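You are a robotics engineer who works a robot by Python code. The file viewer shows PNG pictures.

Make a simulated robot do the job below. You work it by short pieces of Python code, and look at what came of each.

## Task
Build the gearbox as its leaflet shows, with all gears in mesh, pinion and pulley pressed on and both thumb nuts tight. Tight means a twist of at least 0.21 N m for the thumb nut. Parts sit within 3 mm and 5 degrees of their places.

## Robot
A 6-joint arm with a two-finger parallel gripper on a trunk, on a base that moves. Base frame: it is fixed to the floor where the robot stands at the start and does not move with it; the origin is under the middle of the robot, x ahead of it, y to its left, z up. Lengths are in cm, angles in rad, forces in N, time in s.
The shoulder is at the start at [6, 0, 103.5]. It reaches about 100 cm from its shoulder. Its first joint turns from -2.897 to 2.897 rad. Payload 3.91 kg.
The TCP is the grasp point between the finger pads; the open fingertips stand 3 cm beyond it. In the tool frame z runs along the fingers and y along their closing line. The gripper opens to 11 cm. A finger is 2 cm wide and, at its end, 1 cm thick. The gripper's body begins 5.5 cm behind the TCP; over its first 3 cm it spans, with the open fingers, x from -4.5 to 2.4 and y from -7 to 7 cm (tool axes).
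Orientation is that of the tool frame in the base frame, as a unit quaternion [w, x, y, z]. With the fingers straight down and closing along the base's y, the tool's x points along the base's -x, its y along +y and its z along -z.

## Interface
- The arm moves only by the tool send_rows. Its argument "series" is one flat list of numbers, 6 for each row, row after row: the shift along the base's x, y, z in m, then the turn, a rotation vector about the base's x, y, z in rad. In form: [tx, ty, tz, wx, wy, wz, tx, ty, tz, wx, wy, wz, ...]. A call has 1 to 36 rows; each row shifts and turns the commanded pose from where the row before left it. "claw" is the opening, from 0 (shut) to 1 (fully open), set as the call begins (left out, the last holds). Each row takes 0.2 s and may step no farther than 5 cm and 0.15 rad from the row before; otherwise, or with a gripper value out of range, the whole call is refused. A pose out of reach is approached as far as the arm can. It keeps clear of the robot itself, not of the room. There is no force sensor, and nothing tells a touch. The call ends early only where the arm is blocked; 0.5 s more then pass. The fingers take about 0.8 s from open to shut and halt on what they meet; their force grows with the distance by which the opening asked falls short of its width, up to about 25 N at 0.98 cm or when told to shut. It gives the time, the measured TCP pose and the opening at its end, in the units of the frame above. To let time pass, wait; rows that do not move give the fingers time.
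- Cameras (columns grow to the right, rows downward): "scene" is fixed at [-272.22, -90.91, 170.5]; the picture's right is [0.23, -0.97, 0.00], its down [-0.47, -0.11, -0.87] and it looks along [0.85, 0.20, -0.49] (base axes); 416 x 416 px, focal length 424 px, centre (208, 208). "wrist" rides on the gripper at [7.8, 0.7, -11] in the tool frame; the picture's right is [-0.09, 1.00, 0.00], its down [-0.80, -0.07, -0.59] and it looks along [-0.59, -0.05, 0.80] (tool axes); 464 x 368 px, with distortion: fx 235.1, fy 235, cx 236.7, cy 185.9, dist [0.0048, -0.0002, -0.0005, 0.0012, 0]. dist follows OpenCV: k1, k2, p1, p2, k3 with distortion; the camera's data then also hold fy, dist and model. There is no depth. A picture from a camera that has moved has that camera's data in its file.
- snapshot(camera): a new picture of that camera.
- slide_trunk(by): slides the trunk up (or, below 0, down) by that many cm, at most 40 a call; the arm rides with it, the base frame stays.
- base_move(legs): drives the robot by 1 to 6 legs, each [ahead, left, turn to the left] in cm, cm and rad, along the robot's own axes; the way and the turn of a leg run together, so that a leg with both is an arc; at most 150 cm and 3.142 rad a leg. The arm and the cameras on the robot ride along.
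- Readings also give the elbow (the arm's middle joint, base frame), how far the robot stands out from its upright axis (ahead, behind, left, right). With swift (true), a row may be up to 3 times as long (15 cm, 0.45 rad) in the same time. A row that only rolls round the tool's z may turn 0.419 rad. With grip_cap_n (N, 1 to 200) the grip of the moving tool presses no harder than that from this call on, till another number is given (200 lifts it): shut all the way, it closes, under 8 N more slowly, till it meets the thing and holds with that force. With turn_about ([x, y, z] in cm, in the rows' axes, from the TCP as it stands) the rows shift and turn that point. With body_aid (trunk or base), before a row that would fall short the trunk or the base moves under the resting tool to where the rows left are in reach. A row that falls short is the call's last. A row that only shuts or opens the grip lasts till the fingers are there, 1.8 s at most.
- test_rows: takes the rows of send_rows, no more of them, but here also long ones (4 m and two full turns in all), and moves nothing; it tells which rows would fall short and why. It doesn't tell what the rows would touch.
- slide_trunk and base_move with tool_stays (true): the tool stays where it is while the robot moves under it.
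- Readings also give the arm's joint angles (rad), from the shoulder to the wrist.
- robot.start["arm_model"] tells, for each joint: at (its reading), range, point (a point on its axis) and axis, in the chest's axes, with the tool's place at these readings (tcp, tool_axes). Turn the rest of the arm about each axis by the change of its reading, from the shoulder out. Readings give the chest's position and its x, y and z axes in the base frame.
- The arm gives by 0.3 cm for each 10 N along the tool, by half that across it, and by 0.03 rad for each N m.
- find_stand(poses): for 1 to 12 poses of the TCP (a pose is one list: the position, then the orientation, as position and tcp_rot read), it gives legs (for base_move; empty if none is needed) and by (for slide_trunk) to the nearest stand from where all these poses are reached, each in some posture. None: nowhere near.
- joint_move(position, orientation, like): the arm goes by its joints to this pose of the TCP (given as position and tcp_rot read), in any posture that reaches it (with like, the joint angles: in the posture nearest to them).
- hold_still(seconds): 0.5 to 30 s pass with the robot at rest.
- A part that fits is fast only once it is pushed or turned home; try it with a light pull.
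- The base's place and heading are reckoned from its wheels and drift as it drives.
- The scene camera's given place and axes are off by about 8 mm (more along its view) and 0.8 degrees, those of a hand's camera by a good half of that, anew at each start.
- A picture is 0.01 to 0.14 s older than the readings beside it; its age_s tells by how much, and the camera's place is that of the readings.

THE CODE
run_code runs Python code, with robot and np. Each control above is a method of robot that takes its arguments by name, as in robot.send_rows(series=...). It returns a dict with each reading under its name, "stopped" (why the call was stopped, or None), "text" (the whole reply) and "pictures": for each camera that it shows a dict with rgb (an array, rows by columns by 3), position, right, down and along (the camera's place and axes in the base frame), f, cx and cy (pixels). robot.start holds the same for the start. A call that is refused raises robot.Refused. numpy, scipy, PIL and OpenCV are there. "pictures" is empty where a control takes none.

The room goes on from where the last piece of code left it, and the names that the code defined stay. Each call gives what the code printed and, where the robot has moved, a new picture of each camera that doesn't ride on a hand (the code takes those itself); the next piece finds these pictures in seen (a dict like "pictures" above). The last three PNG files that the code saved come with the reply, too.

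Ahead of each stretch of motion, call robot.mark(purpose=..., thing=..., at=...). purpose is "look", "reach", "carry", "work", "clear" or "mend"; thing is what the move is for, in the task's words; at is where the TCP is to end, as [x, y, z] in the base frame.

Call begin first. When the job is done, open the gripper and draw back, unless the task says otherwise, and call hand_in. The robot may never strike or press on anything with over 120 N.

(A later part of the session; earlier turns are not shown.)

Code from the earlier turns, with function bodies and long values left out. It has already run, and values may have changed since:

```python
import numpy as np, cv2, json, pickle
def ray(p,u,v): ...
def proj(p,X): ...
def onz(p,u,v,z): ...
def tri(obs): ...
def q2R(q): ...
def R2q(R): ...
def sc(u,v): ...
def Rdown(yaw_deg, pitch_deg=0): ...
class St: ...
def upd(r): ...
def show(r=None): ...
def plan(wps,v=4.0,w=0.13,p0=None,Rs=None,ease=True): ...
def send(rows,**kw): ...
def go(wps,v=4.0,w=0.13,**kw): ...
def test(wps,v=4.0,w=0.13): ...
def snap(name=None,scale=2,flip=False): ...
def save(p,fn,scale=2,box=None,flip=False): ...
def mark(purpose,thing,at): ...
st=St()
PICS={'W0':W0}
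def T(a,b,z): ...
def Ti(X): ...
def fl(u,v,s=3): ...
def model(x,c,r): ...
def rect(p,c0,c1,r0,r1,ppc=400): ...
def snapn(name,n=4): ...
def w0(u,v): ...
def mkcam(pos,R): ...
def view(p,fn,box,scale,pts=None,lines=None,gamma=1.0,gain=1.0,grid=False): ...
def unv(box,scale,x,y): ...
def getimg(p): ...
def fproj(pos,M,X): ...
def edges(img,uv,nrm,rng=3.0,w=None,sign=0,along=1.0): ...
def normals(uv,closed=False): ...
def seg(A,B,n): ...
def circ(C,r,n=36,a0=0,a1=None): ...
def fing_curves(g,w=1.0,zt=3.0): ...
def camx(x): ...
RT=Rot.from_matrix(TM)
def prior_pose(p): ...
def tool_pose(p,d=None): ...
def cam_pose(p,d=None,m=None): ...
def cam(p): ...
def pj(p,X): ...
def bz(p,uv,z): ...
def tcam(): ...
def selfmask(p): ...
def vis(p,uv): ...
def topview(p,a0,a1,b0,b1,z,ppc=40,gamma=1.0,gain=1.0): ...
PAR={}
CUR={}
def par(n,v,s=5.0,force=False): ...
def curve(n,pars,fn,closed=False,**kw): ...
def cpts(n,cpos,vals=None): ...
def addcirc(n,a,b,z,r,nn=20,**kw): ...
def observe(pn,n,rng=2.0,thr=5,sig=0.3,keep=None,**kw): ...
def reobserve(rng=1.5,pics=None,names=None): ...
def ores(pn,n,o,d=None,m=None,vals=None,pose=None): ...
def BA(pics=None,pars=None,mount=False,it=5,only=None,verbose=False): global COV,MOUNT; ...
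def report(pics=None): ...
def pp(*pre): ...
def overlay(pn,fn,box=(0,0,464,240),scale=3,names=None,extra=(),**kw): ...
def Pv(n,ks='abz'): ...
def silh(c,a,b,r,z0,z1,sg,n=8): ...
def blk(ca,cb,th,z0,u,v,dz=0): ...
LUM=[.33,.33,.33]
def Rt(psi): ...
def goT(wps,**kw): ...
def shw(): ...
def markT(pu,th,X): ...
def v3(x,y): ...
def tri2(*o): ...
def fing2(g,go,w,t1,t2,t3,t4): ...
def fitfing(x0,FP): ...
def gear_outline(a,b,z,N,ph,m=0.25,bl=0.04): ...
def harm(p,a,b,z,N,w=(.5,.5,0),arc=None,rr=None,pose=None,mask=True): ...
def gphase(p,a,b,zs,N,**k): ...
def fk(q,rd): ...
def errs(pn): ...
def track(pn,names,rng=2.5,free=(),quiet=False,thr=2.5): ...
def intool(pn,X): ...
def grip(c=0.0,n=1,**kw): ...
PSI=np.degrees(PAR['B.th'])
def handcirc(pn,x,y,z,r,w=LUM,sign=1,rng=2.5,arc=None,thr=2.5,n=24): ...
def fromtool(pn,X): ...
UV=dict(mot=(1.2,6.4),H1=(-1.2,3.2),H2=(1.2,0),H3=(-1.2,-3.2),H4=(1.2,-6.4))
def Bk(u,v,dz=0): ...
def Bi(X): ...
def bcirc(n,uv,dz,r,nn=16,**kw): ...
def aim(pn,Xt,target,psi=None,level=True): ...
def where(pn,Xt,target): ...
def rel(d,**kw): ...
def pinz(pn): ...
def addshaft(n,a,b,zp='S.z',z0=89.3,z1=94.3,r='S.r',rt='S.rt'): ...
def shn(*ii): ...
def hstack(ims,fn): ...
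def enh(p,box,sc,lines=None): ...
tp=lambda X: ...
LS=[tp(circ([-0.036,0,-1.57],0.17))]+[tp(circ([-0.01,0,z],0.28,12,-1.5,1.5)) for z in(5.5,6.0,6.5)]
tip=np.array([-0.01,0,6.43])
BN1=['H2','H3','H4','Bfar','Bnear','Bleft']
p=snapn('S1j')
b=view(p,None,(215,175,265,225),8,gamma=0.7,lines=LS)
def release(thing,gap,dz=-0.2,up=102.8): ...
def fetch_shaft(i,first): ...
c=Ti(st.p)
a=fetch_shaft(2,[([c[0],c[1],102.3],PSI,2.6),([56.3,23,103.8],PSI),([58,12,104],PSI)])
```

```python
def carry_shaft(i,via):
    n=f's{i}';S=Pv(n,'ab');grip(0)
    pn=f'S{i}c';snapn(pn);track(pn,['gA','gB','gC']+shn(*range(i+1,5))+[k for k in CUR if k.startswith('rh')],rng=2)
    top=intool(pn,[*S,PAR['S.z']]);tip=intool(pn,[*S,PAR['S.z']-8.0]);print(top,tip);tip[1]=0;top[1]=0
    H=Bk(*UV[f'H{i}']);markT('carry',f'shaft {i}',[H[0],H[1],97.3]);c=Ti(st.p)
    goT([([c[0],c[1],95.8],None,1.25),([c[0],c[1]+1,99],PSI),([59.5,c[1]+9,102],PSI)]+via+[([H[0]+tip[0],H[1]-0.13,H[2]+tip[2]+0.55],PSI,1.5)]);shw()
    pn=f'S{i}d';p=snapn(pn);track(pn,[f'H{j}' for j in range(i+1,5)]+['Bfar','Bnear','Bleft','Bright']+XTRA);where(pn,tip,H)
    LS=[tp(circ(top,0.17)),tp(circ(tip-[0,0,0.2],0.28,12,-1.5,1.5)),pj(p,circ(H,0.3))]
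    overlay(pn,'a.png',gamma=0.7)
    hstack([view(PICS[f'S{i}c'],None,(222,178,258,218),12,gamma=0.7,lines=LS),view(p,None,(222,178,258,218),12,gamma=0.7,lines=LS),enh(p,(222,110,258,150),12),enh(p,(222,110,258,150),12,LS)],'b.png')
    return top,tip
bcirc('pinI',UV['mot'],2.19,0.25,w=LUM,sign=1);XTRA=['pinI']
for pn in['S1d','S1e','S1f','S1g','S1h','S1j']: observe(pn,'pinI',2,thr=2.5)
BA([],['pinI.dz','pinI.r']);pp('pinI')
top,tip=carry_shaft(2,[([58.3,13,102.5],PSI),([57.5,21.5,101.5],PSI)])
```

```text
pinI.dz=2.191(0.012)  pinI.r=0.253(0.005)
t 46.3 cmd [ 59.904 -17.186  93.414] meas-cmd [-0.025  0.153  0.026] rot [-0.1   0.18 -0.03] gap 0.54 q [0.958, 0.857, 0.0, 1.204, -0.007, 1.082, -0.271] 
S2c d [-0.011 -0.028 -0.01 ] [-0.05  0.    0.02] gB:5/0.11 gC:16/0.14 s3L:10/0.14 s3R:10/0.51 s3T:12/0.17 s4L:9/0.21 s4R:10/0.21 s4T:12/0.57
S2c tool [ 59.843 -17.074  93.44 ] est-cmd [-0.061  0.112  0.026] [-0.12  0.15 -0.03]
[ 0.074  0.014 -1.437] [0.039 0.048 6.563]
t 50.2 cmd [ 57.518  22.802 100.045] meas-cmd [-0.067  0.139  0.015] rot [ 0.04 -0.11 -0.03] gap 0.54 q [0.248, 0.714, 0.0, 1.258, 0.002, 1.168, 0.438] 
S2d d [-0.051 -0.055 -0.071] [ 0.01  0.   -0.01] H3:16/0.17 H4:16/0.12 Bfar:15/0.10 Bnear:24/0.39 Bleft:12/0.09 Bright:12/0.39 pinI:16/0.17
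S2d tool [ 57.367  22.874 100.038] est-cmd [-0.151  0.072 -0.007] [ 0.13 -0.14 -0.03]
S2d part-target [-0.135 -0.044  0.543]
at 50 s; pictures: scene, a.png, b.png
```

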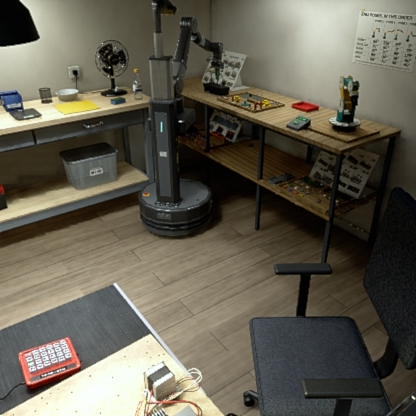

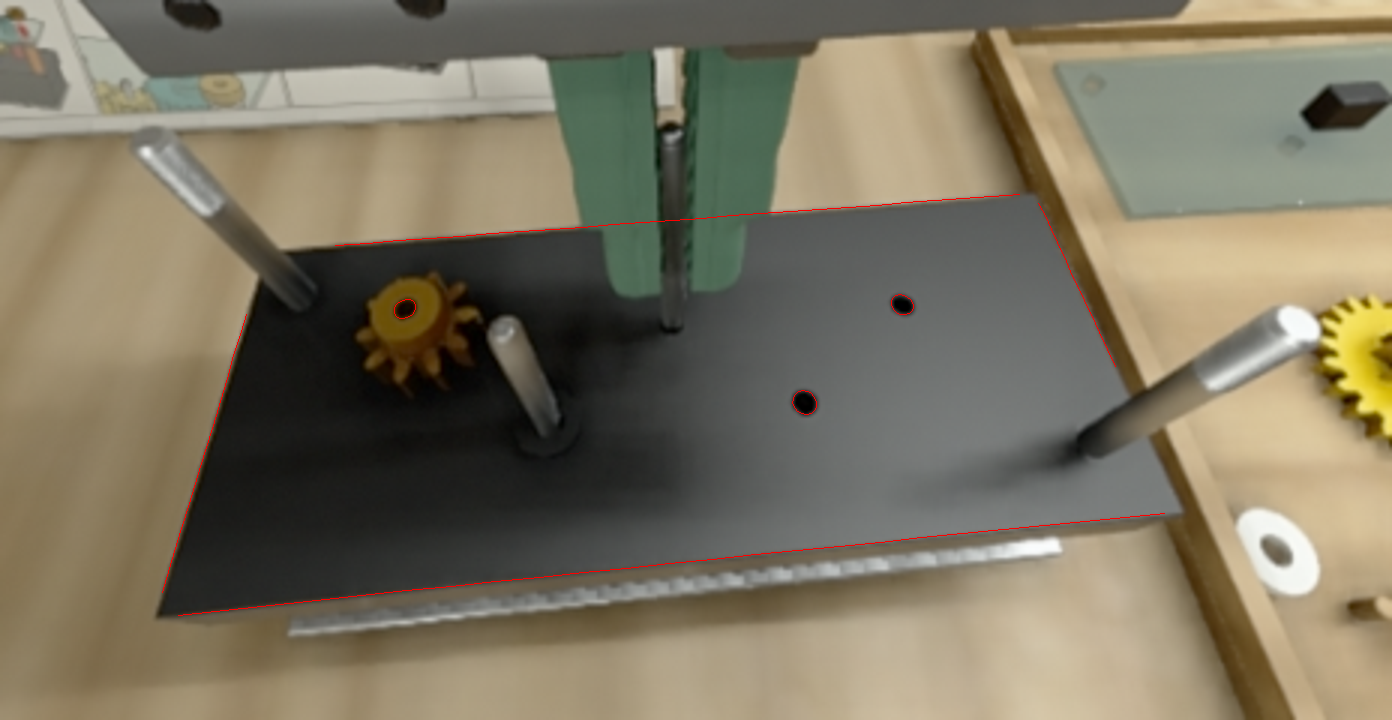

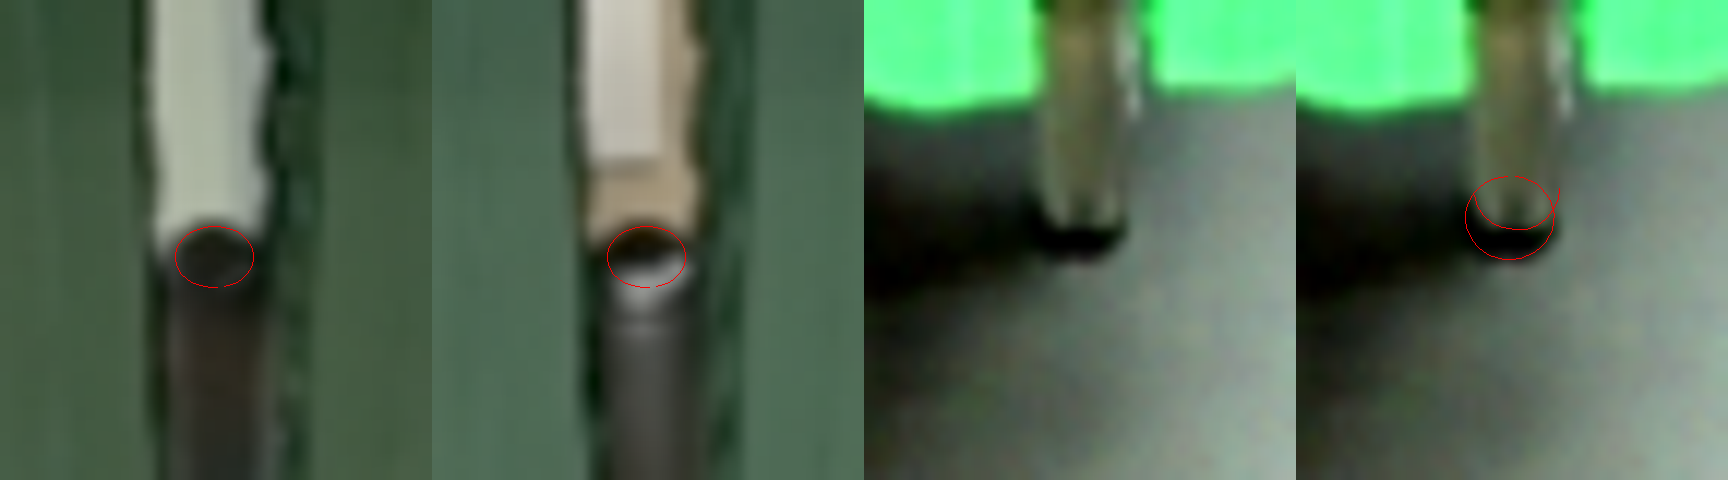

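```python
def insert_shaft(i,tip,top):
    H=Bk(*UV[f'H{i}']);names=[f'H{j}' for j in range(i+1,5)]+['Bfar','Bnear','Bleft','Bright']+XTRA
    markT('work',f'shaft {i}',[H[0],H[1],97.3])
    P,R=aim(f'S{i}d',tip,H+[0,0,0.17]);goT([(P,R)],v=1)
    pn=f'S{i}e';snapn(pn);track(pn,names,quiet=True);d=where(pn,tip,H)
    if np.hypot(d[0],d[1])>0.11: print('off');return
    rel([-d[0],-d[1],-d[2]-0.6],v=0.3)
    pn=f'S{i}f';snapn(pn);track(pn,names,quiet=True);d=where(pn,tip,H)
    if d[2]>-0.4: print('blocked');return
    rel([0,0,-2.14-d[2]-0.8],v=0.5)
    pn=f'S{i}g';snapn(pn);track(pn,names,quiet=True);d=where(pn,tip,H)
    rel([0,0,1.0],v=0.6)
    pn=f'S{i}h';p=snapn(pn);track(pn,names,quiet=True);d=where(pn,tip,H)
    view(p,'a.png',(150,80,330,240),5,gamma=0.7,lines=[tp(circ(top,0.17))])
insert_shaft(2,tip,top)
```

```text
S2e part-target [0.001 0.055 0.181]
t 51.6 cmd [57.652 22.79  98.891] meas-cmd [-0.103  0.22  -0.031] rot [ 0.21  0.08 -0.03] gap 0.54 q [0.25, 0.731, 0.0, 1.262, 0.005, 1.148, 0.433] 
S2f part-target [-0.003 -0.005 -0.608]
t 52.9 cmd [57.652 22.79  96.56 ] meas-cmd [-0.032  0.229  0.79 ] rot [ 0.19 -0.17  0.08] gap 0.55 q [0.25, 0.756, 0.0, 1.274, 0.002, 1.11, 0.435] 
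S2g part-target [ 0.045  0.006 -2.165]
t 53.8 cmd [57.652 22.79  97.56 ] meas-cmd [-0.128  0.173 -0.11 ] rot [ 0.13  0.3  -0.03] gap 0.54 q [0.25, 0.75, 0.0, 1.272, 0.003, 1.121, 0.435] 
S2h part-target [ 0.029 -0.001 -2.058]
at 54 s; pictures: scene, a.png
```

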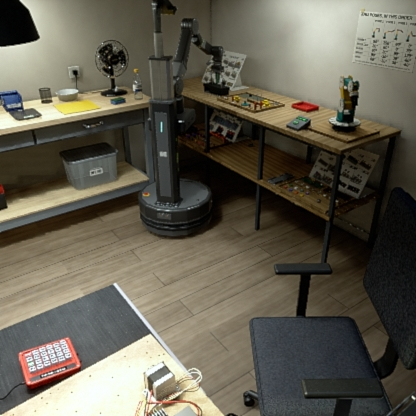

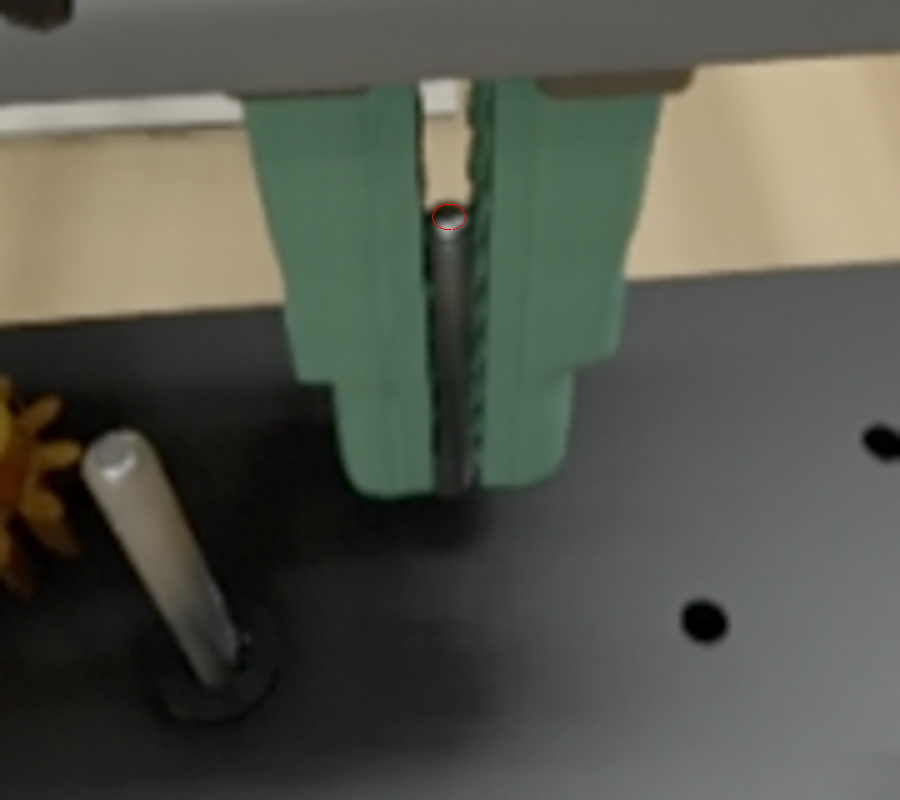

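```python
names=['H3','H4','Bfar','Bnear','Bleft','Bright']+XTRA;H=Bk(*UV['H2'])
for pn in['S2e','S2f','S2g','S2h']:
    p=PICS[pn];t,R=tool_pose(p);print(pn,t-Ti(p['cp']),np.round((R*(RT*p['cR']).inv()).as_rotvec(degrees=True),2))
rel([0,0,-1.3],v=0.5)
pn='S2i';snapn(pn);track(pn,names);d=where(pn,tip,H)
rel([0,0,1.4],v=0.6)
pn='S2j';snapn(pn);track(pn,names);d=where(pn,tip,H)
hstack([view(PICS[k],None,(222,178,258,218),10,gamma=0.7,lines=[tp(circ(top,0.17))]) for k in['S2d','S2g','S2i','S2j']],'a.png')
```

```text
S2e [-0.14   0.131  0.004] [ 0.1  -0.06 -0.02]
S2f [-0.13   0.108 -0.004] [ 0.25  0.06 -0.01]
S2g [-0.104  0.121  0.771] [ 0.24 -0.13  0.04]
S2h [-0.08   0.118 -0.122] [0.21 0.21 0.01]
t 54.8 cmd [57.652 22.79  96.26 ] meas-cmd [-0.149  0.089  0.92 ] rot [ 0.27 -0.39 -0.03] gap 0.55 q [0.248, 0.756, 0.0, 1.279, -0.002, 1.098, 0.438] 
S2i d [ 0.08  -0.021 -0.043] [ 0.04 -0.05  0.04] H3:16/0.25 H4:16/0.20 Bfar:15/0.17 Bnear:24/0.46 Bleft:12/0.12 Bright:4/1.09 pinI:16/0.20
S2i tool [57.584 22.92  97.138] est-cmd [-0.068  0.129  0.879] [ 0.24 -0.45  0.02]
S2i part-target [ 0.117  0.015 -2.357]
t 56.4 cmd [57.652 22.79  97.66 ] meas-cmd [-0.065  0.161  0.09 ] rot [ 0.12 -0.32 -0.14] gap 0.54 q [0.248, 0.744, 0.0, 1.279, 0.0, 1.112, 0.436] 
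S2j d [ 0.029 -0.028 -0.075] [0.05 0.01 0.08] H3:16/0.22 H4:16/0.16 Bfar:15/0.11 Bnear:24/0.44 Bleft:12/0.12 Bright:10/0.25 pinI:16/0.14
S2j tool [57.567 22.912 97.696] est-cmd [-0.085  0.121  0.036] [ 0.18 -0.3  -0.03]
S2j part-target [ 0.083  0.    -1.8  ]
at 56 s; pictures: scene, a.png
```

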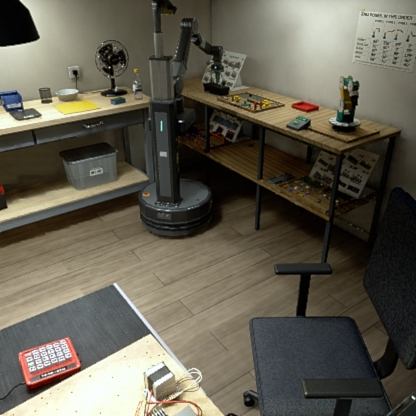

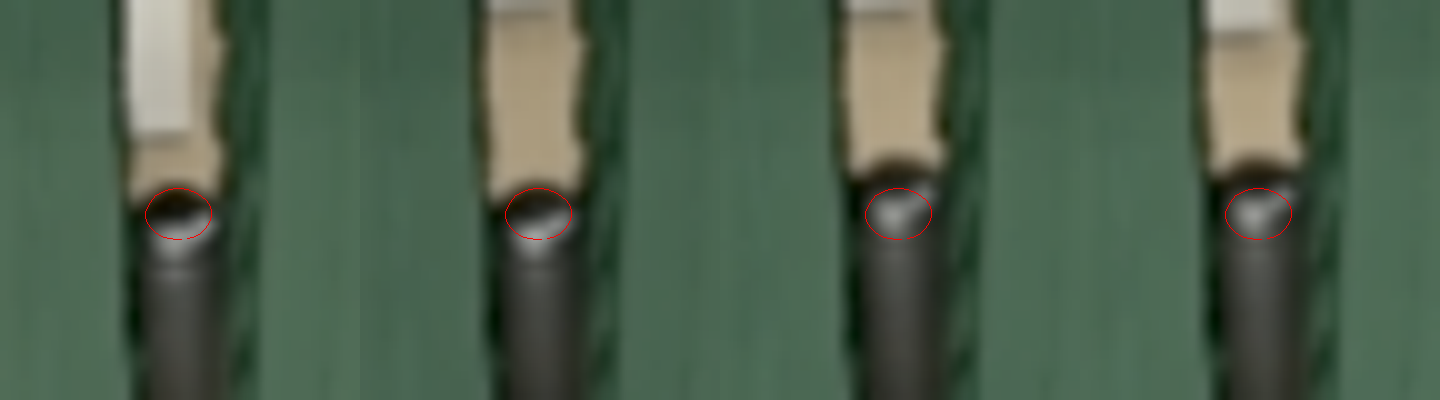

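```python
rel([0,0,-0.68],v=0.35)
release('shaft 2',2.3,dz=0)
c=Ti(st.p);M=Bk(*UV['mot'])
markT('reach','pinion',[M[0],M[1],97.4])
goT([([c[0],c[1],102.4],PSI,2.6),([M[0]+0.1,M[1]-0.1,102.0],PSI,3.3),([M[0]+0.08,M[1]-0.1,97.4],PSI,2.3)]);shw()
p=snapn('P11');track('P11',['H3','H4','Bfar','Bnear','Bleft','pinI']);print(intool('P11',Bk(*UV['mot'],2.19)))
overlay('P11','a.png',gamma=0.7)
```

```text
t 57.0 cmd [57.652 22.79  96.98 ] meas-cmd [-0.09   0.205  0.18 ] rot [ 0.23 -0.28 -0.03] gap 0.54 q [0.25, 0.75, 0.0, 1.285, 0.002, 1.098, 0.435] 
t 59.7 cmd [57.41 29.23 97.4 ] meas-cmd [-0.151  0.051 -0.12 ] rot [-0.04  0.11 -0.03] gap 2.28 q [0.148, 0.794, 0.0, 1.197, -0.002, 1.15, 0.538] 
P11 d [0.067 0.019 0.024] [-0.03 -0.03  0.  ] H3:16/0.14 H4:16/0.17 Bfar:15/0.29 Bnear:20/0.40 Bleft:12/0.19 pinI:16/0.10
P11 tool [57.295 29.247 97.315] est-cmd [-0.115  0.017 -0.085] [-0.08  0.04  0.01]
[-0.038  0.085  2.193]
at 60 s; pictures: scene, a.png
```

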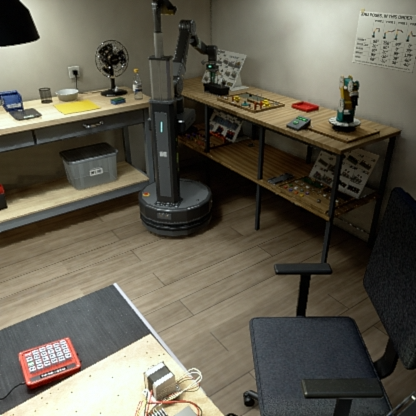

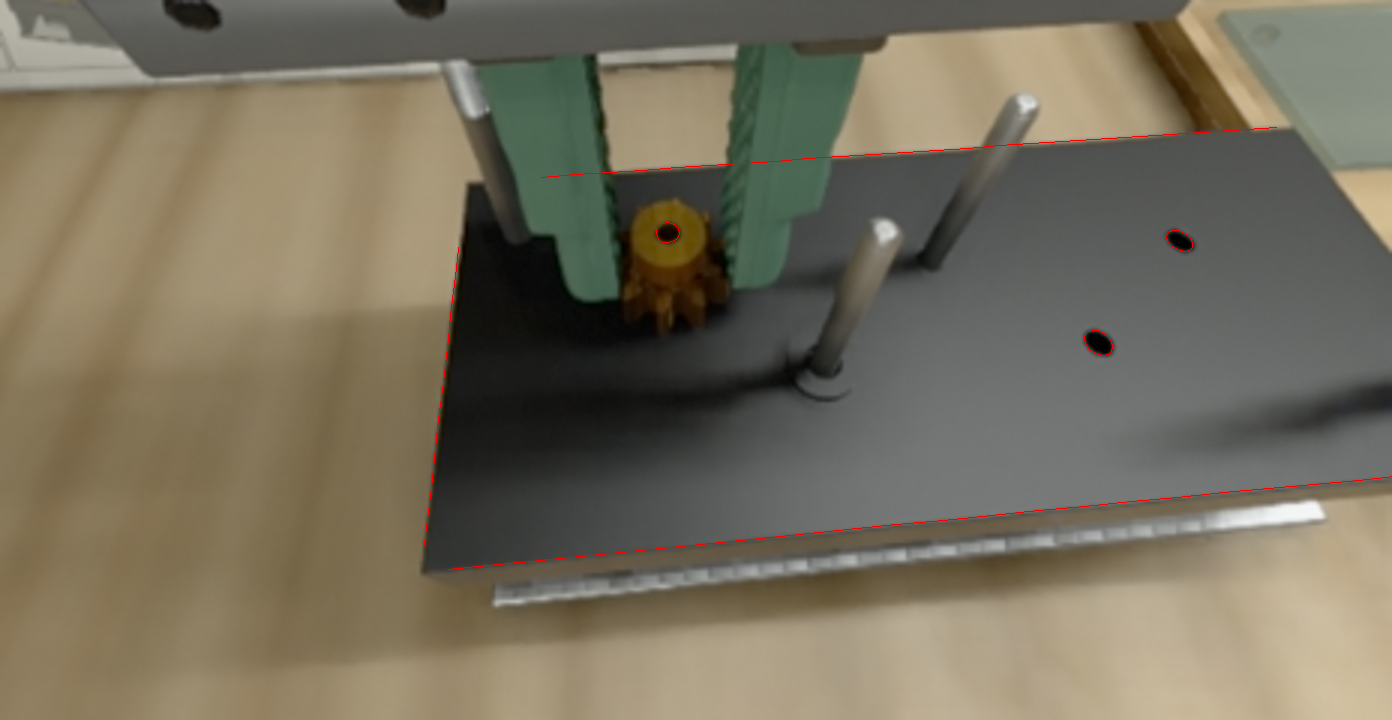

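```python
def blob(p,u,v,r=7,dark=True):
    I=getimg(p).mean(2);
    for i in range(3):
        yy,xx=np.mgrid[int(v)-r-2:int(v)+r+3,int(u)-r-2:int(u)+r+3];m=(xx-u)**2+(yy-v)**2<=r*r
        W=I[yy,xx];W=(W-W[m].min())/(W[m].max()-W[m].min());W=(1-W) if dark else W;W=np.clip(W-0.4,0,1)*m
        u,v=(W*xx).sum()/W.sum(),(W*yy).sum()/W.sum()
    return np.array([u,v])
for pn,p in PICS.items():
    print(pn,p.get('rd',{}).get('time'),blob(p,*fl(596,105),8,False),blob(p,*fl(420,384),10),blob(p,*fl(940,354),10))
```

```text
W0 None [265.053 332.009] [322.67  239.442] [149.921 248.519]
L1 None [265.051 332.019] [323.407 239.788] [150.116 249.499]
L2 4.2 [265.059 332.027] [323.193 239.218] [150.146 248.699]
B1 6.6 [265.052 332.012] [323.097 239.168] [150.135 248.608]
T1 9.5 [265.051 332.011] [322.888 239.256] [149.937 249.552]
P1 12.3 [265.051 332.008] [323.42  239.414] [150.018 247.75 ]
P2 13.1 [265.048 332.009] [323.424 239.533] [150.156 247.532]
P3 13.9 [265.049 332.007] [323.385 239.493] [150.188 247.576]
P4 17.7 [265.067 332.021] [323.097 239.093] [150.026 248.756]
P5 18.5 [265.061 332.021] [323.099 239.074] [150.079 248.71 ]
P6 18.9 [265.061 332.017] [323.095 239.074] [150.104 248.697]
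P7 20.0 [265.052 332.023] [323.082 239.039] [150.086 248.679]
P8 21.1 [265.051 332.01 ] [323.115 239.032] [150.063 248.699]
P9 21.7 [265.051 332.012] [323.107 239.021] [150.048 248.708]
P10 22.7 [265.05  332.017] [323.091 239.043] [150.105 248.677]
S1a 27.5 [265.052 332.015] [323.062 239.212] [149.738 249.847]
S1b 28.5 [265.05  332.013] [322.993 239.183] [149.818 249.639]
S1c 29.5 [265.052 332.013] [322.968 239.18 ] [149.811 249.639]
S1d 34.1 [265.05  332.013] [323.056 239.102] [149.968 248.799]
S1e 34.8 [265.051 332.014] [323.071 239.087] [150.019 248.789]
S1f 36.2 [265.047 332.012] [323.052 239.081] [150.011 248.796]
S1g 37.2 [265.051 332.01 ] [323.057 239.022] [150.008 248.781]
S1h 37.8 [265.05  332.009] [323.043 239.018] [150.023 248.83 ]
S1i 38.2 [265.05  332.014] [323.05  239.023] [150.005 248.814]
S1j 38.9 [265.049 332.01 ] [323.062 239.009] [150.022 248.78 ]
S2a 44.3 [265.05  332.014] [323.08  239.274] [149.806 250.772]
S2b 45.3 [265.052 332.014] [322.936 239.302] [149.795 250.751]
S2c 46.3 [265.054 332.014] [322.982 239.334] [149.829 250.724]
S2d 50.2 [265.049 332.01 ] [323.058 239.047] [149.974 248.792]
S2e 50.8 [265.048 332.011] [323.05  238.992] [150.025 248.751]
S2f 51.6 [265.049 332.012] [323.058 239.019] [150.105 248.668]
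S2g 52.9 [265.052 332.012] [323.025 239.014] [150.024 248.735]
S2h 53.8 [265.049 332.014] [323.049 239.039] [150.077 248.644]
S2i 54.8 [265.049 332.011] [323.028 239.027] [150.04  248.734]
S2j 56.4 [265.051 332.01 ] [323.045 239.019] [150.037 248.72 ]
P11 59.7 [265.052 332.016] [323.078 239.06 ] [150.15  248.697]
at 60 s; pictures: none, as the robot has not moved
```

```python
markT('work','pinion',[M[0],M[1],97.9])
grip(0,grip_cap_n=5)
p=snapn('P12');track('P12',['H3','H4','Bfar','Bnear','Bleft'],quiet=True);hp=np.array([0,0,2.19]);pinz('P12')
rel([0,0,0.5],v=0.25)
p=snapn('P13');track('P13',['H3','H4','Bfar','Bnear','Bleft']);hp=np.array([0.12,0,2.19]);pinz('P13')
hstack([overlay(k,None,(195,110,285,200),5,gamma=0.7,names=['pinI']) for k in['P11','P12','P13']],'a.png')
```

```text
t 60.9 cmd [57.41 29.23 97.4 ] meas-cmd [-0.032  0.127  0.03 ] rot [-0.04  0.11 -0.03] gap 1.54 q [0.148, 0.794, 0.0, 1.194, 0.0, 1.152, 0.536] 
hand P12 [0.057 0.009 0.263] 24 0.15
pinion top above block 2.1858963293623788 b off 0.005778321488740801
t 61.9 cmd [57.41 29.23 97.9 ] meas-cmd [-0.087  0.053 -0.19 ] rot [0.02 0.26 0.08] gap 1.57 q [0.148, 0.791, 0.0, 1.19, 0.002, 1.162, 0.536] 
P13 d [-0.009 -0.036  0.029] [-0.02 -0.04 -0.04] H3:16/0.14 H4:16/0.16 Bfar:16/0.26 Bnear:20/0.44 Bleft:12/0.17
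P13 tool [57.29  29.325 97.752] est-cmd [-0.12   0.095 -0.148] [-0.    0.21  0.05]
hand P13 [0.208 0.025 0.253] 24 0.07
pinion top above block 2.1806104606915397 b off 0.0025179020666854512
at 62 s; pictures: scene, a.png
```

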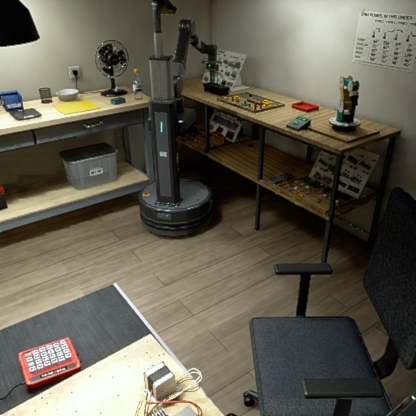

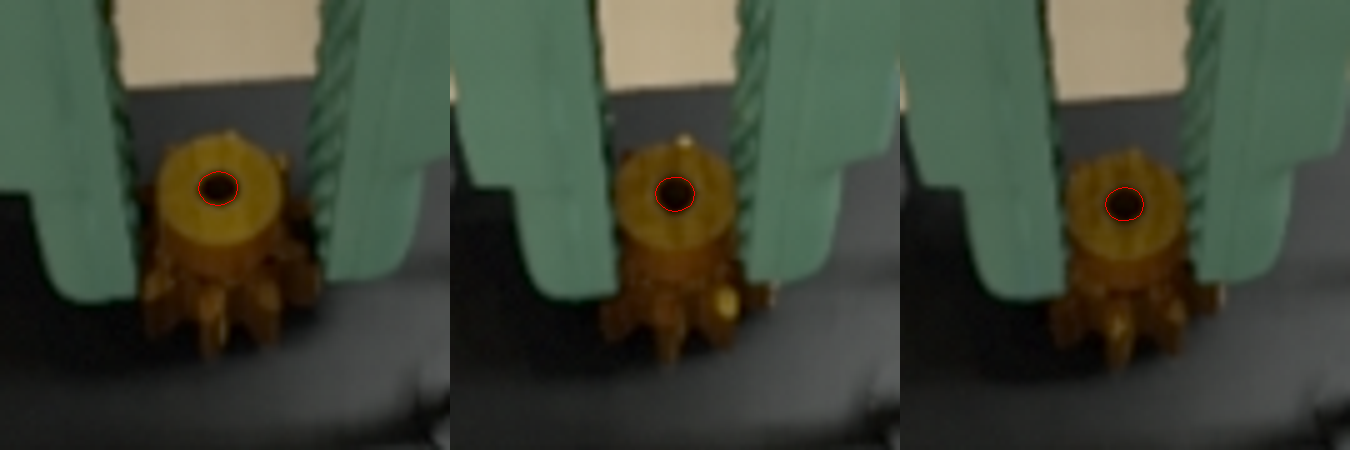

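```python
c=Ti(st.p);markT('clear','pinion',[c[0],c[1],102.5])
send([[0]*6],claw=2.1/11,grip_cap_n=200)
# rack holes as landmarks
Xr=bz(PICS['S2b'],v3(503,292),88.85);print(Xr)
par('rh.z',88.85,0.3);par('rh.r',0.32,0.1)
for i in(1,2,3): addcirc(f'rh{i}',f's{i}.a',f's{i}.b','rh.z','rh.r',16,w=LUM,sign=1)
rh=[CUR.pop('rh3'),]
for pn in['S2a','S2b','S2c']: observe(pn,'rh1',2.5,thr=2.5)
BA([],['rh.z','rh.r']);pp('rh')
a=fetch_shaft(3,[([c[0],c[1],102.3],PSI,2.6),([58,26,103.8],PSI),([58.5,12,104],PSI)])
```

```text
[ 59.863 -13.069  88.85 ]
rh.z=88.831(0.014)  rh.r=0.323(0.005)
t 67.3 cmd [ 59.861 -21.131  98.6  ] meas-cmd [0.024 0.035 0.18 ] rot [-0.07 -0.15  0.08] gap 2.15 q [1.025, 0.82, 0.0, 1.105, -0.002, 1.215, -0.339] 
S3a d [-0.054  0.021 -0.039] [-0.02  0.03  0.06] gB:10/0.14 gC:16/0.13 white:16/0.12 s4L:10/0.08 s4R:10/0.14 s4T:12/0.14 s3L:10/0.18 s3R:10/0.20
S3a tool [ 59.807 -21.077  98.735] est-cmd [-0.054  0.054  0.135] [-0.1  -0.11  0.08]
t 68.3 cmd [ 59.765 -21.106  93.215] meas-cmd [ 0.138 -0.042  0.055] rot [-0.1  -0.11  0.16] gap 2.15 q [1.025, 0.885, 0.0, 1.154, -0.003, 1.1, -0.339] 
S3b d [-0.052  0.083 -0.053] [-0.04 -0.06  0.05] gB:11/0.10 gC:16/0.11 s4R:10/0.13 s4T:12/0.24
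S3b tool [ 59.741 -21.005  93.245] est-cmd [-0.024  0.1    0.03 ] [-0.22 -0.21  0.18]
[ 0.028 -0.049 -1.632] [ 0.042 -0.032  6.375]
at 68 s; pictures: scene, a.png
```

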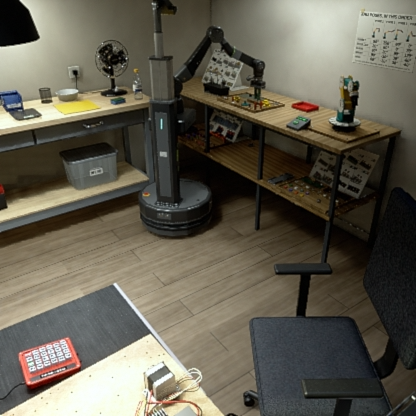

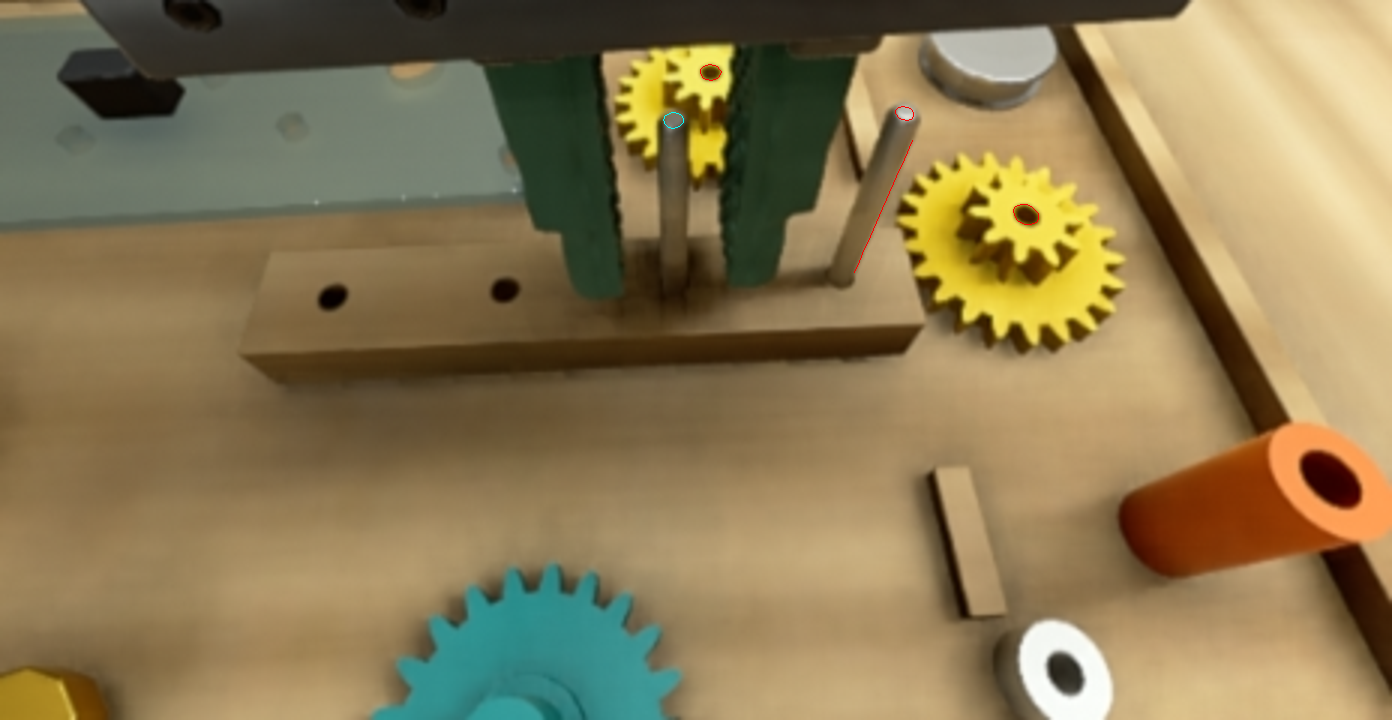

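```python
top,tip=carry_shaft(3,[([58.3,12,102.5],PSI),([55.6,18.8,101.3],PSI)])
```

```text
t 69.3 cmd [ 59.765 -21.106  93.215] meas-cmd [ 0.108 -0.068  0.085] rot [-0.1  -0.11  0.16] gap 0.48 q [1.025, 0.885, 0.0, 1.154, -0.003, 1.101, -0.339] 
S3c d [-0.041  0.07  -0.082] [-0.03 -0.04  0.04] gC:16/0.13 s4L:8/0.12 s4R:10/0.10 s4T:12/0.28 rh1:16/0.09 rh2:16/0.09
S3c tool [ 59.726 -21.044  93.245] est-cmd [-0.039  0.062  0.03 ] [-0.2  -0.17  0.17]
[ 0.013 -0.01  -1.632] [0.022 0.004 6.368]
t 73.5 cmd [55.177 19.546 99.85 ] meas-cmd [0.118 0.255 0.04 ] rot [0.   0.   0.08] gap 0.48 q [0.283, 0.656, 0.0, 1.363, -0.002, 1.121, 0.403] 
S3d d [-0.002 -0.05  -0.038] [-0.03  0.    0.02] H4:6/0.11 Bfar:13/0.09 Bnear:24/0.25 Bleft:12/0.05 Bright:11/0.09 pinI:16/0.10
S3d tool [55.248 19.69  99.843] est-cmd [ 0.071  0.144 -0.007] [-0.13 -0.01  0.05]
S3d part-target [ 0.072 -0.001  0.543]
at 74 s; pictures: scene, a.png, b.png
```

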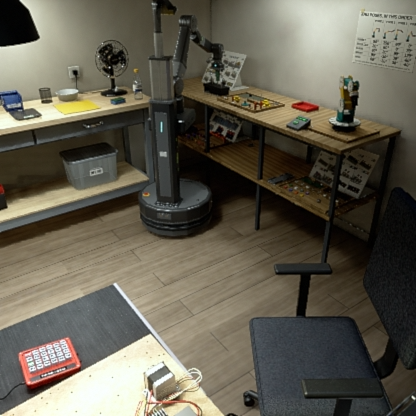

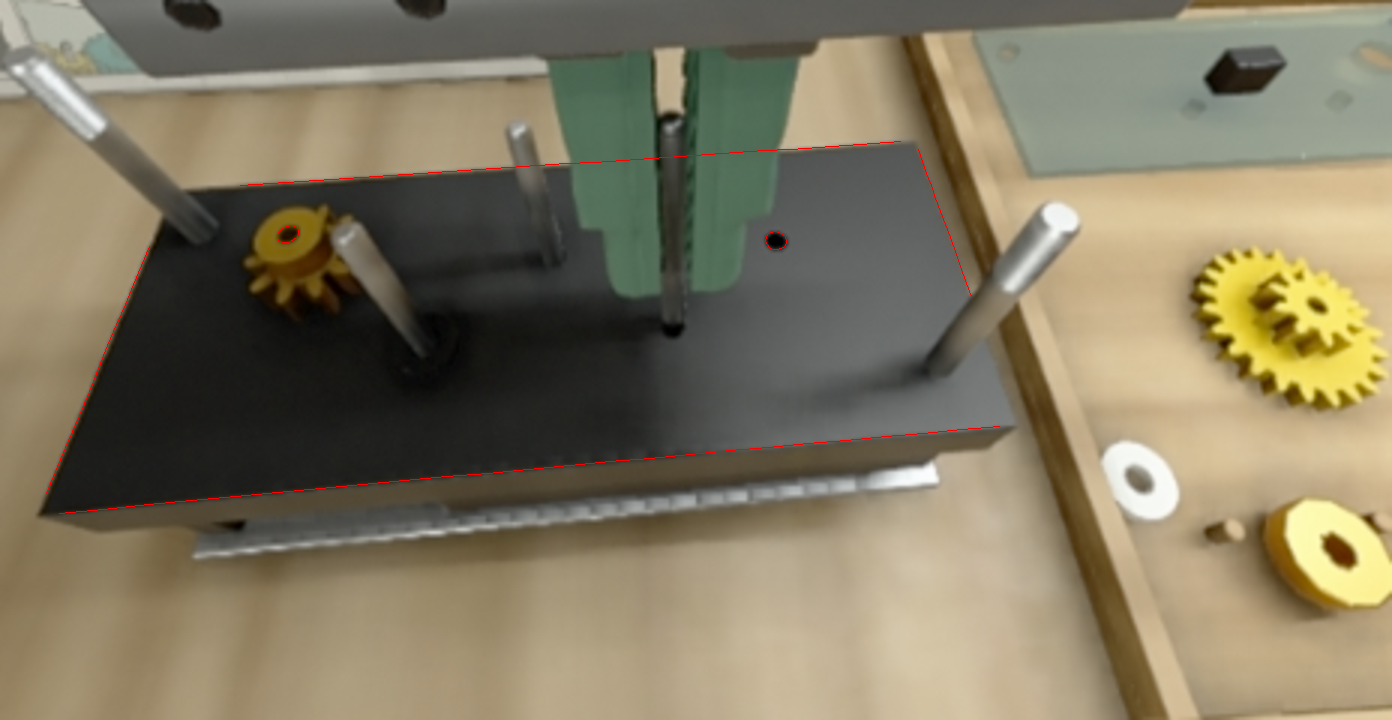

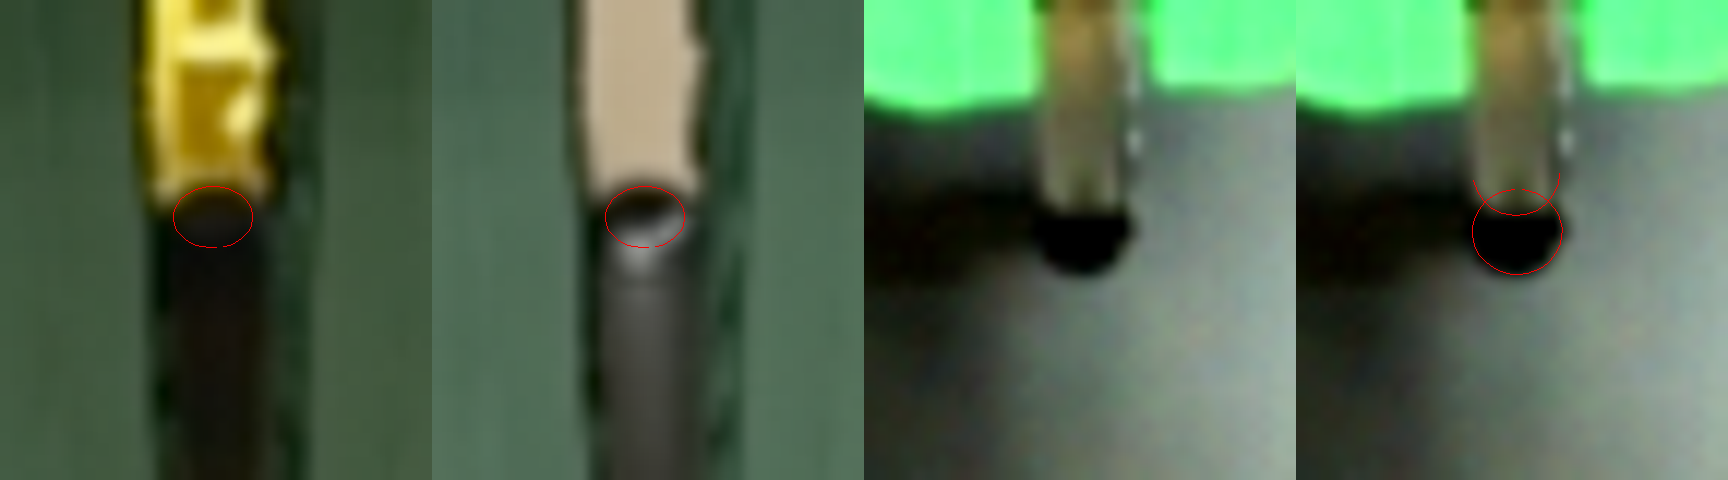

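```python
def insert_shaft(i,tip,top):
    H=Bk(*UV[f'H{i}']);names=[f'H{j}' for j in range(i+1,5)]+['Bfar','Bnear','Bleft','Bright']+XTRA
    markT('work',f'shaft {i}',[H[0],H[1],97.2])
    P,R=aim(f'S{i}d',tip,H+[0,0,0.17]);goT([(P,R)],v=1)
    pn=f'S{i}e';snapn(pn);track(pn,names,quiet=True);d=where(pn,tip,H)
    if np.hypot(d[0],d[1])>0.11: print('off');return
    rel([-d[0],-d[1],-d[2]-0.6],v=0.3)
    pn=f'S{i}f';snapn(pn);track(pn,names,quiet=True);d=where(pn,tip,H)
    if d[2]>-0.4: print('blocked');return
    rel([0,0,-2.15-d[2]-0.2],v=0.5)
    pn=f'S{i}g';p=snapn(pn);track(pn,names,quiet=True);d=where(pn,tip,H)
    view(p,'a.png',(150,80,330,240),5,gamma=0.7,lines=[tp(circ(top,0.17))])
insert_shaft(3,tip,top)
```

```text
S3e part-target [-0.05   0.049  0.15 ]
t 75.6 cmd [55.156 19.498 98.726] meas-cmd [0.034 0.318 0.144] rot [-0.07 -0.15  0.08] gap 0.48 q [0.283, 0.667, 0.0, 1.381, -0.002, 1.093, 0.403] 
S3f part-target [-0.032  0.007 -0.515]
t 76.7 cmd [55.156 19.498 96.891] meas-cmd [0.004 0.108 0.239] rot [ 0.15 -0.07 -0.03] gap 0.48 q [0.284, 0.691, 0.0, 1.395, 0.002, 1.052, 0.398] 
S3g part-target [-0.015  0.017 -2.184]
at 77 s; pictures: scene, a.png
```

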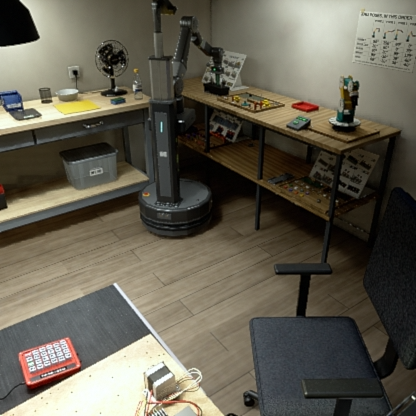

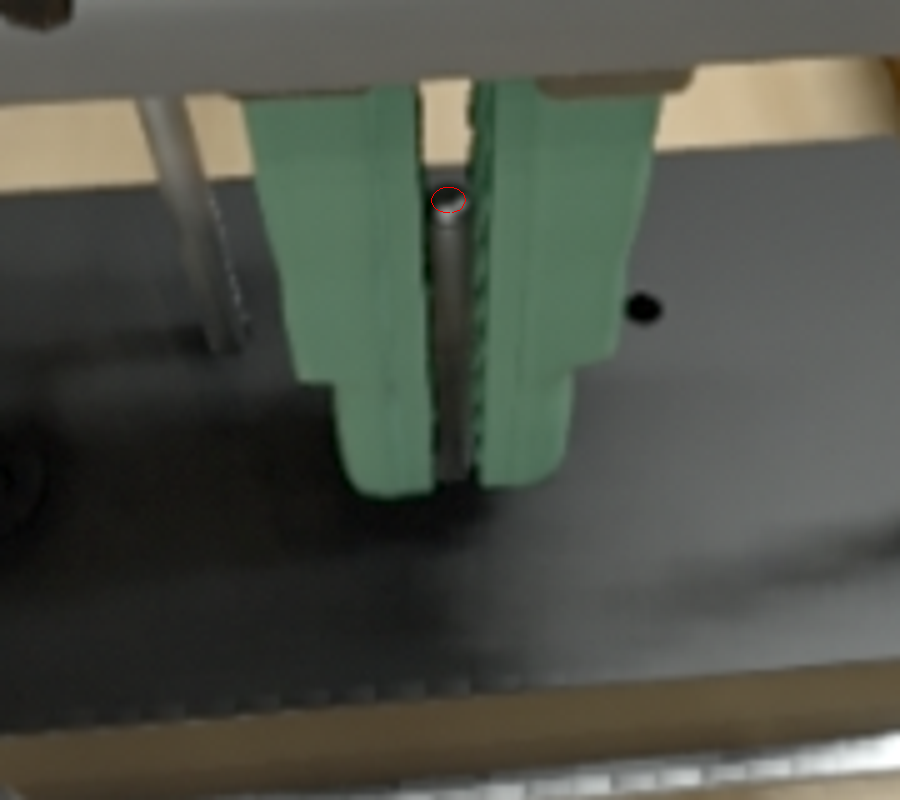

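```python
release('shaft 3',2.0,dz=0)
CUR['rh3']=rh[0]
c=Ti(st.p)
def fetch_shaft4(first):
    i=4;n='s4';S=Pv(n,'ab')
    markT('reach',f'shaft {i}',[S[0],S[1],93.35])
    goT(first+[([S[0]+0.1,S[1]+3.5,101.5],PSI),([S[0]+0.05,S[1]-0.06,98.6],PSI,2.5)]);shw()
    pn=f'S{i}a';snapn(pn);names=['gB','gC','white','teal','rh1','rh2','rh3']
    track(pn,names+[n+'L',n+'R'],rng=2.5)
    P,R=aim(pn,[0,0,0],[*S,93.35],PSI);goT([(P,R)],v=2.2);shw()
    pn=f'S{i}b';snapn(pn);track(pn,names,rng=2)
    a=intool(pn,[*S,PAR['S.z']]);print(a,intool(pn,[*S,86.87]))
    overlay(pn,'a.png',extra=[circ([*S,PAR['S.z']],0.17)])
fetch_shaft4([([c[0],c[1],102.3],PSI,2.6),([56.5,17,104.2],PSI),([58,10,104],PSI)])
```

```text
t 82.0 cmd [ 59.689 -25.099  98.6  ] meas-cmd [0.046 0.305 0.16 ] rot [ 0.25 -0.02 -0.03] gap 2.0 q [1.084, 0.852, 0.0, 1.04, 0.002, 1.248, -0.401] 
S4a d [-0.046  0.009 -0.005] [-0.04  0.    0.11] gC:16/0.17 white:16/0.12 rh1:16/0.12 rh2:16/0.15 rh3:16/0.12 s4L:10/0.20 s4R:10/0.21
S4a tool [ 59.645 -24.834  98.765] est-cmd [-0.045  0.265  0.165] [ 0.17 -0.01  0.11]
t 83.0 cmd [ 59.684 -25.304  93.185] meas-cmd [-0.006  0.131 -0.015] rot [ 0.43 -0.04  0.08] gap 2.0 q [1.089, 0.92, 0.0, 1.084, 0.002, 1.138, -0.407] 
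S4b d [-0.039  0.024  0.025] [-0.01 -0.02  0.09] gC:16/0.17 white:16/0.30 rh1:16/0.11 rh2:16/0.09 rh3:16/0.14
S4b tool [ 59.591 -25.127  93.191] est-cmd [-0.093  0.177  0.006] [ 0.37 -0.07  0.23]
[-0.053  0.093 -1.685] [-0.045  0.065  6.322]
at 83 s; pictures: scene, a.png
```

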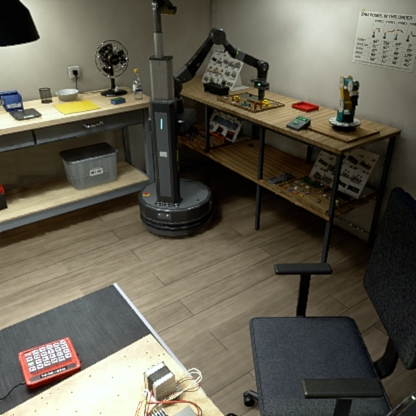

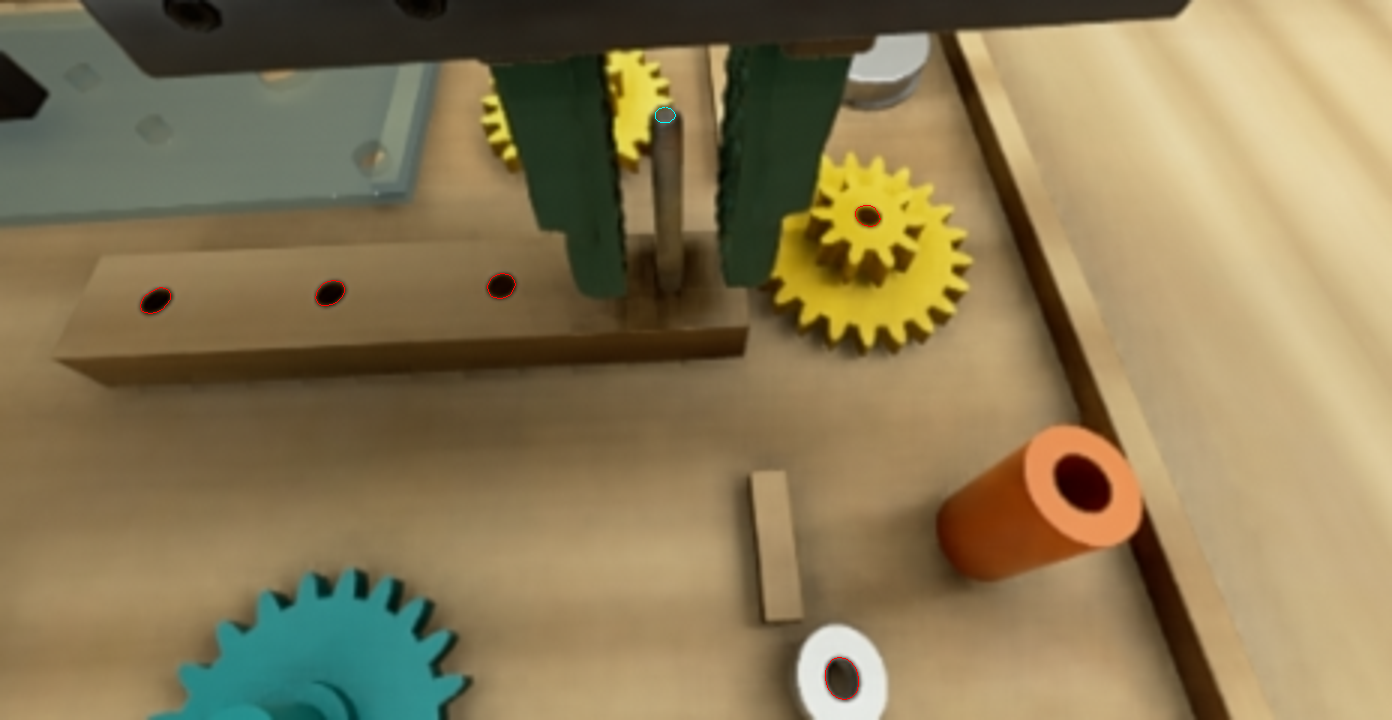

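```python
XTRA=['pinI','gA','w1','n1']
top,tip=carry_shaft(4,[([58.5,9,102.3],PSI),([57.8,15.5,101.3],PSI)])
```

```text
t 84.2 cmd [ 59.684 -25.304  93.185] meas-cmd [ 0.011  0.158 -0.035] rot [0.13 0.09 0.19] gap 0.51 q [1.087, 0.92, 0.0, 1.087, -0.003, 1.133, -0.401] 
S4c d [-0.011  0.033  0.034] [-0.06 -0.01  0.08] gC:16/0.14 rh1:16/0.09 rh2:16/0.09 rh3:16/0.11
S4c tool [ 59.623 -25.087  93.166] est-cmd [-0.061  0.217 -0.018] [0.07 0.09 0.23]
[-0.014  0.044 -1.71 ] [-0.03   0.058  6.29 ]
t 88.6 cmd [57.6   16.403 99.772] meas-cmd [ 0.067  0.031 -0.032] rot [-0.26  0.02  0.08] gap 0.51 q [0.353, 0.688, 0.0, 1.314, -0.005, 1.141, 0.333] 
S4d d [-0.032  0.034 -0.035] [-0.    0.03 -0.06] Bfar:14/0.12 Bnear:20/0.45 Bright:11/0.09 pinI:16/0.18 gA:16/0.10 w1:24/0.23 n1:16/0.34
S4d tool [57.606 16.568 99.731] est-cmd [ 0.006  0.165 -0.041] [-0.25  0.04  0.02]
S4d part-target [0.002 0.007 0.509]
at 89 s; pictures: scene, a.png, b.png
```

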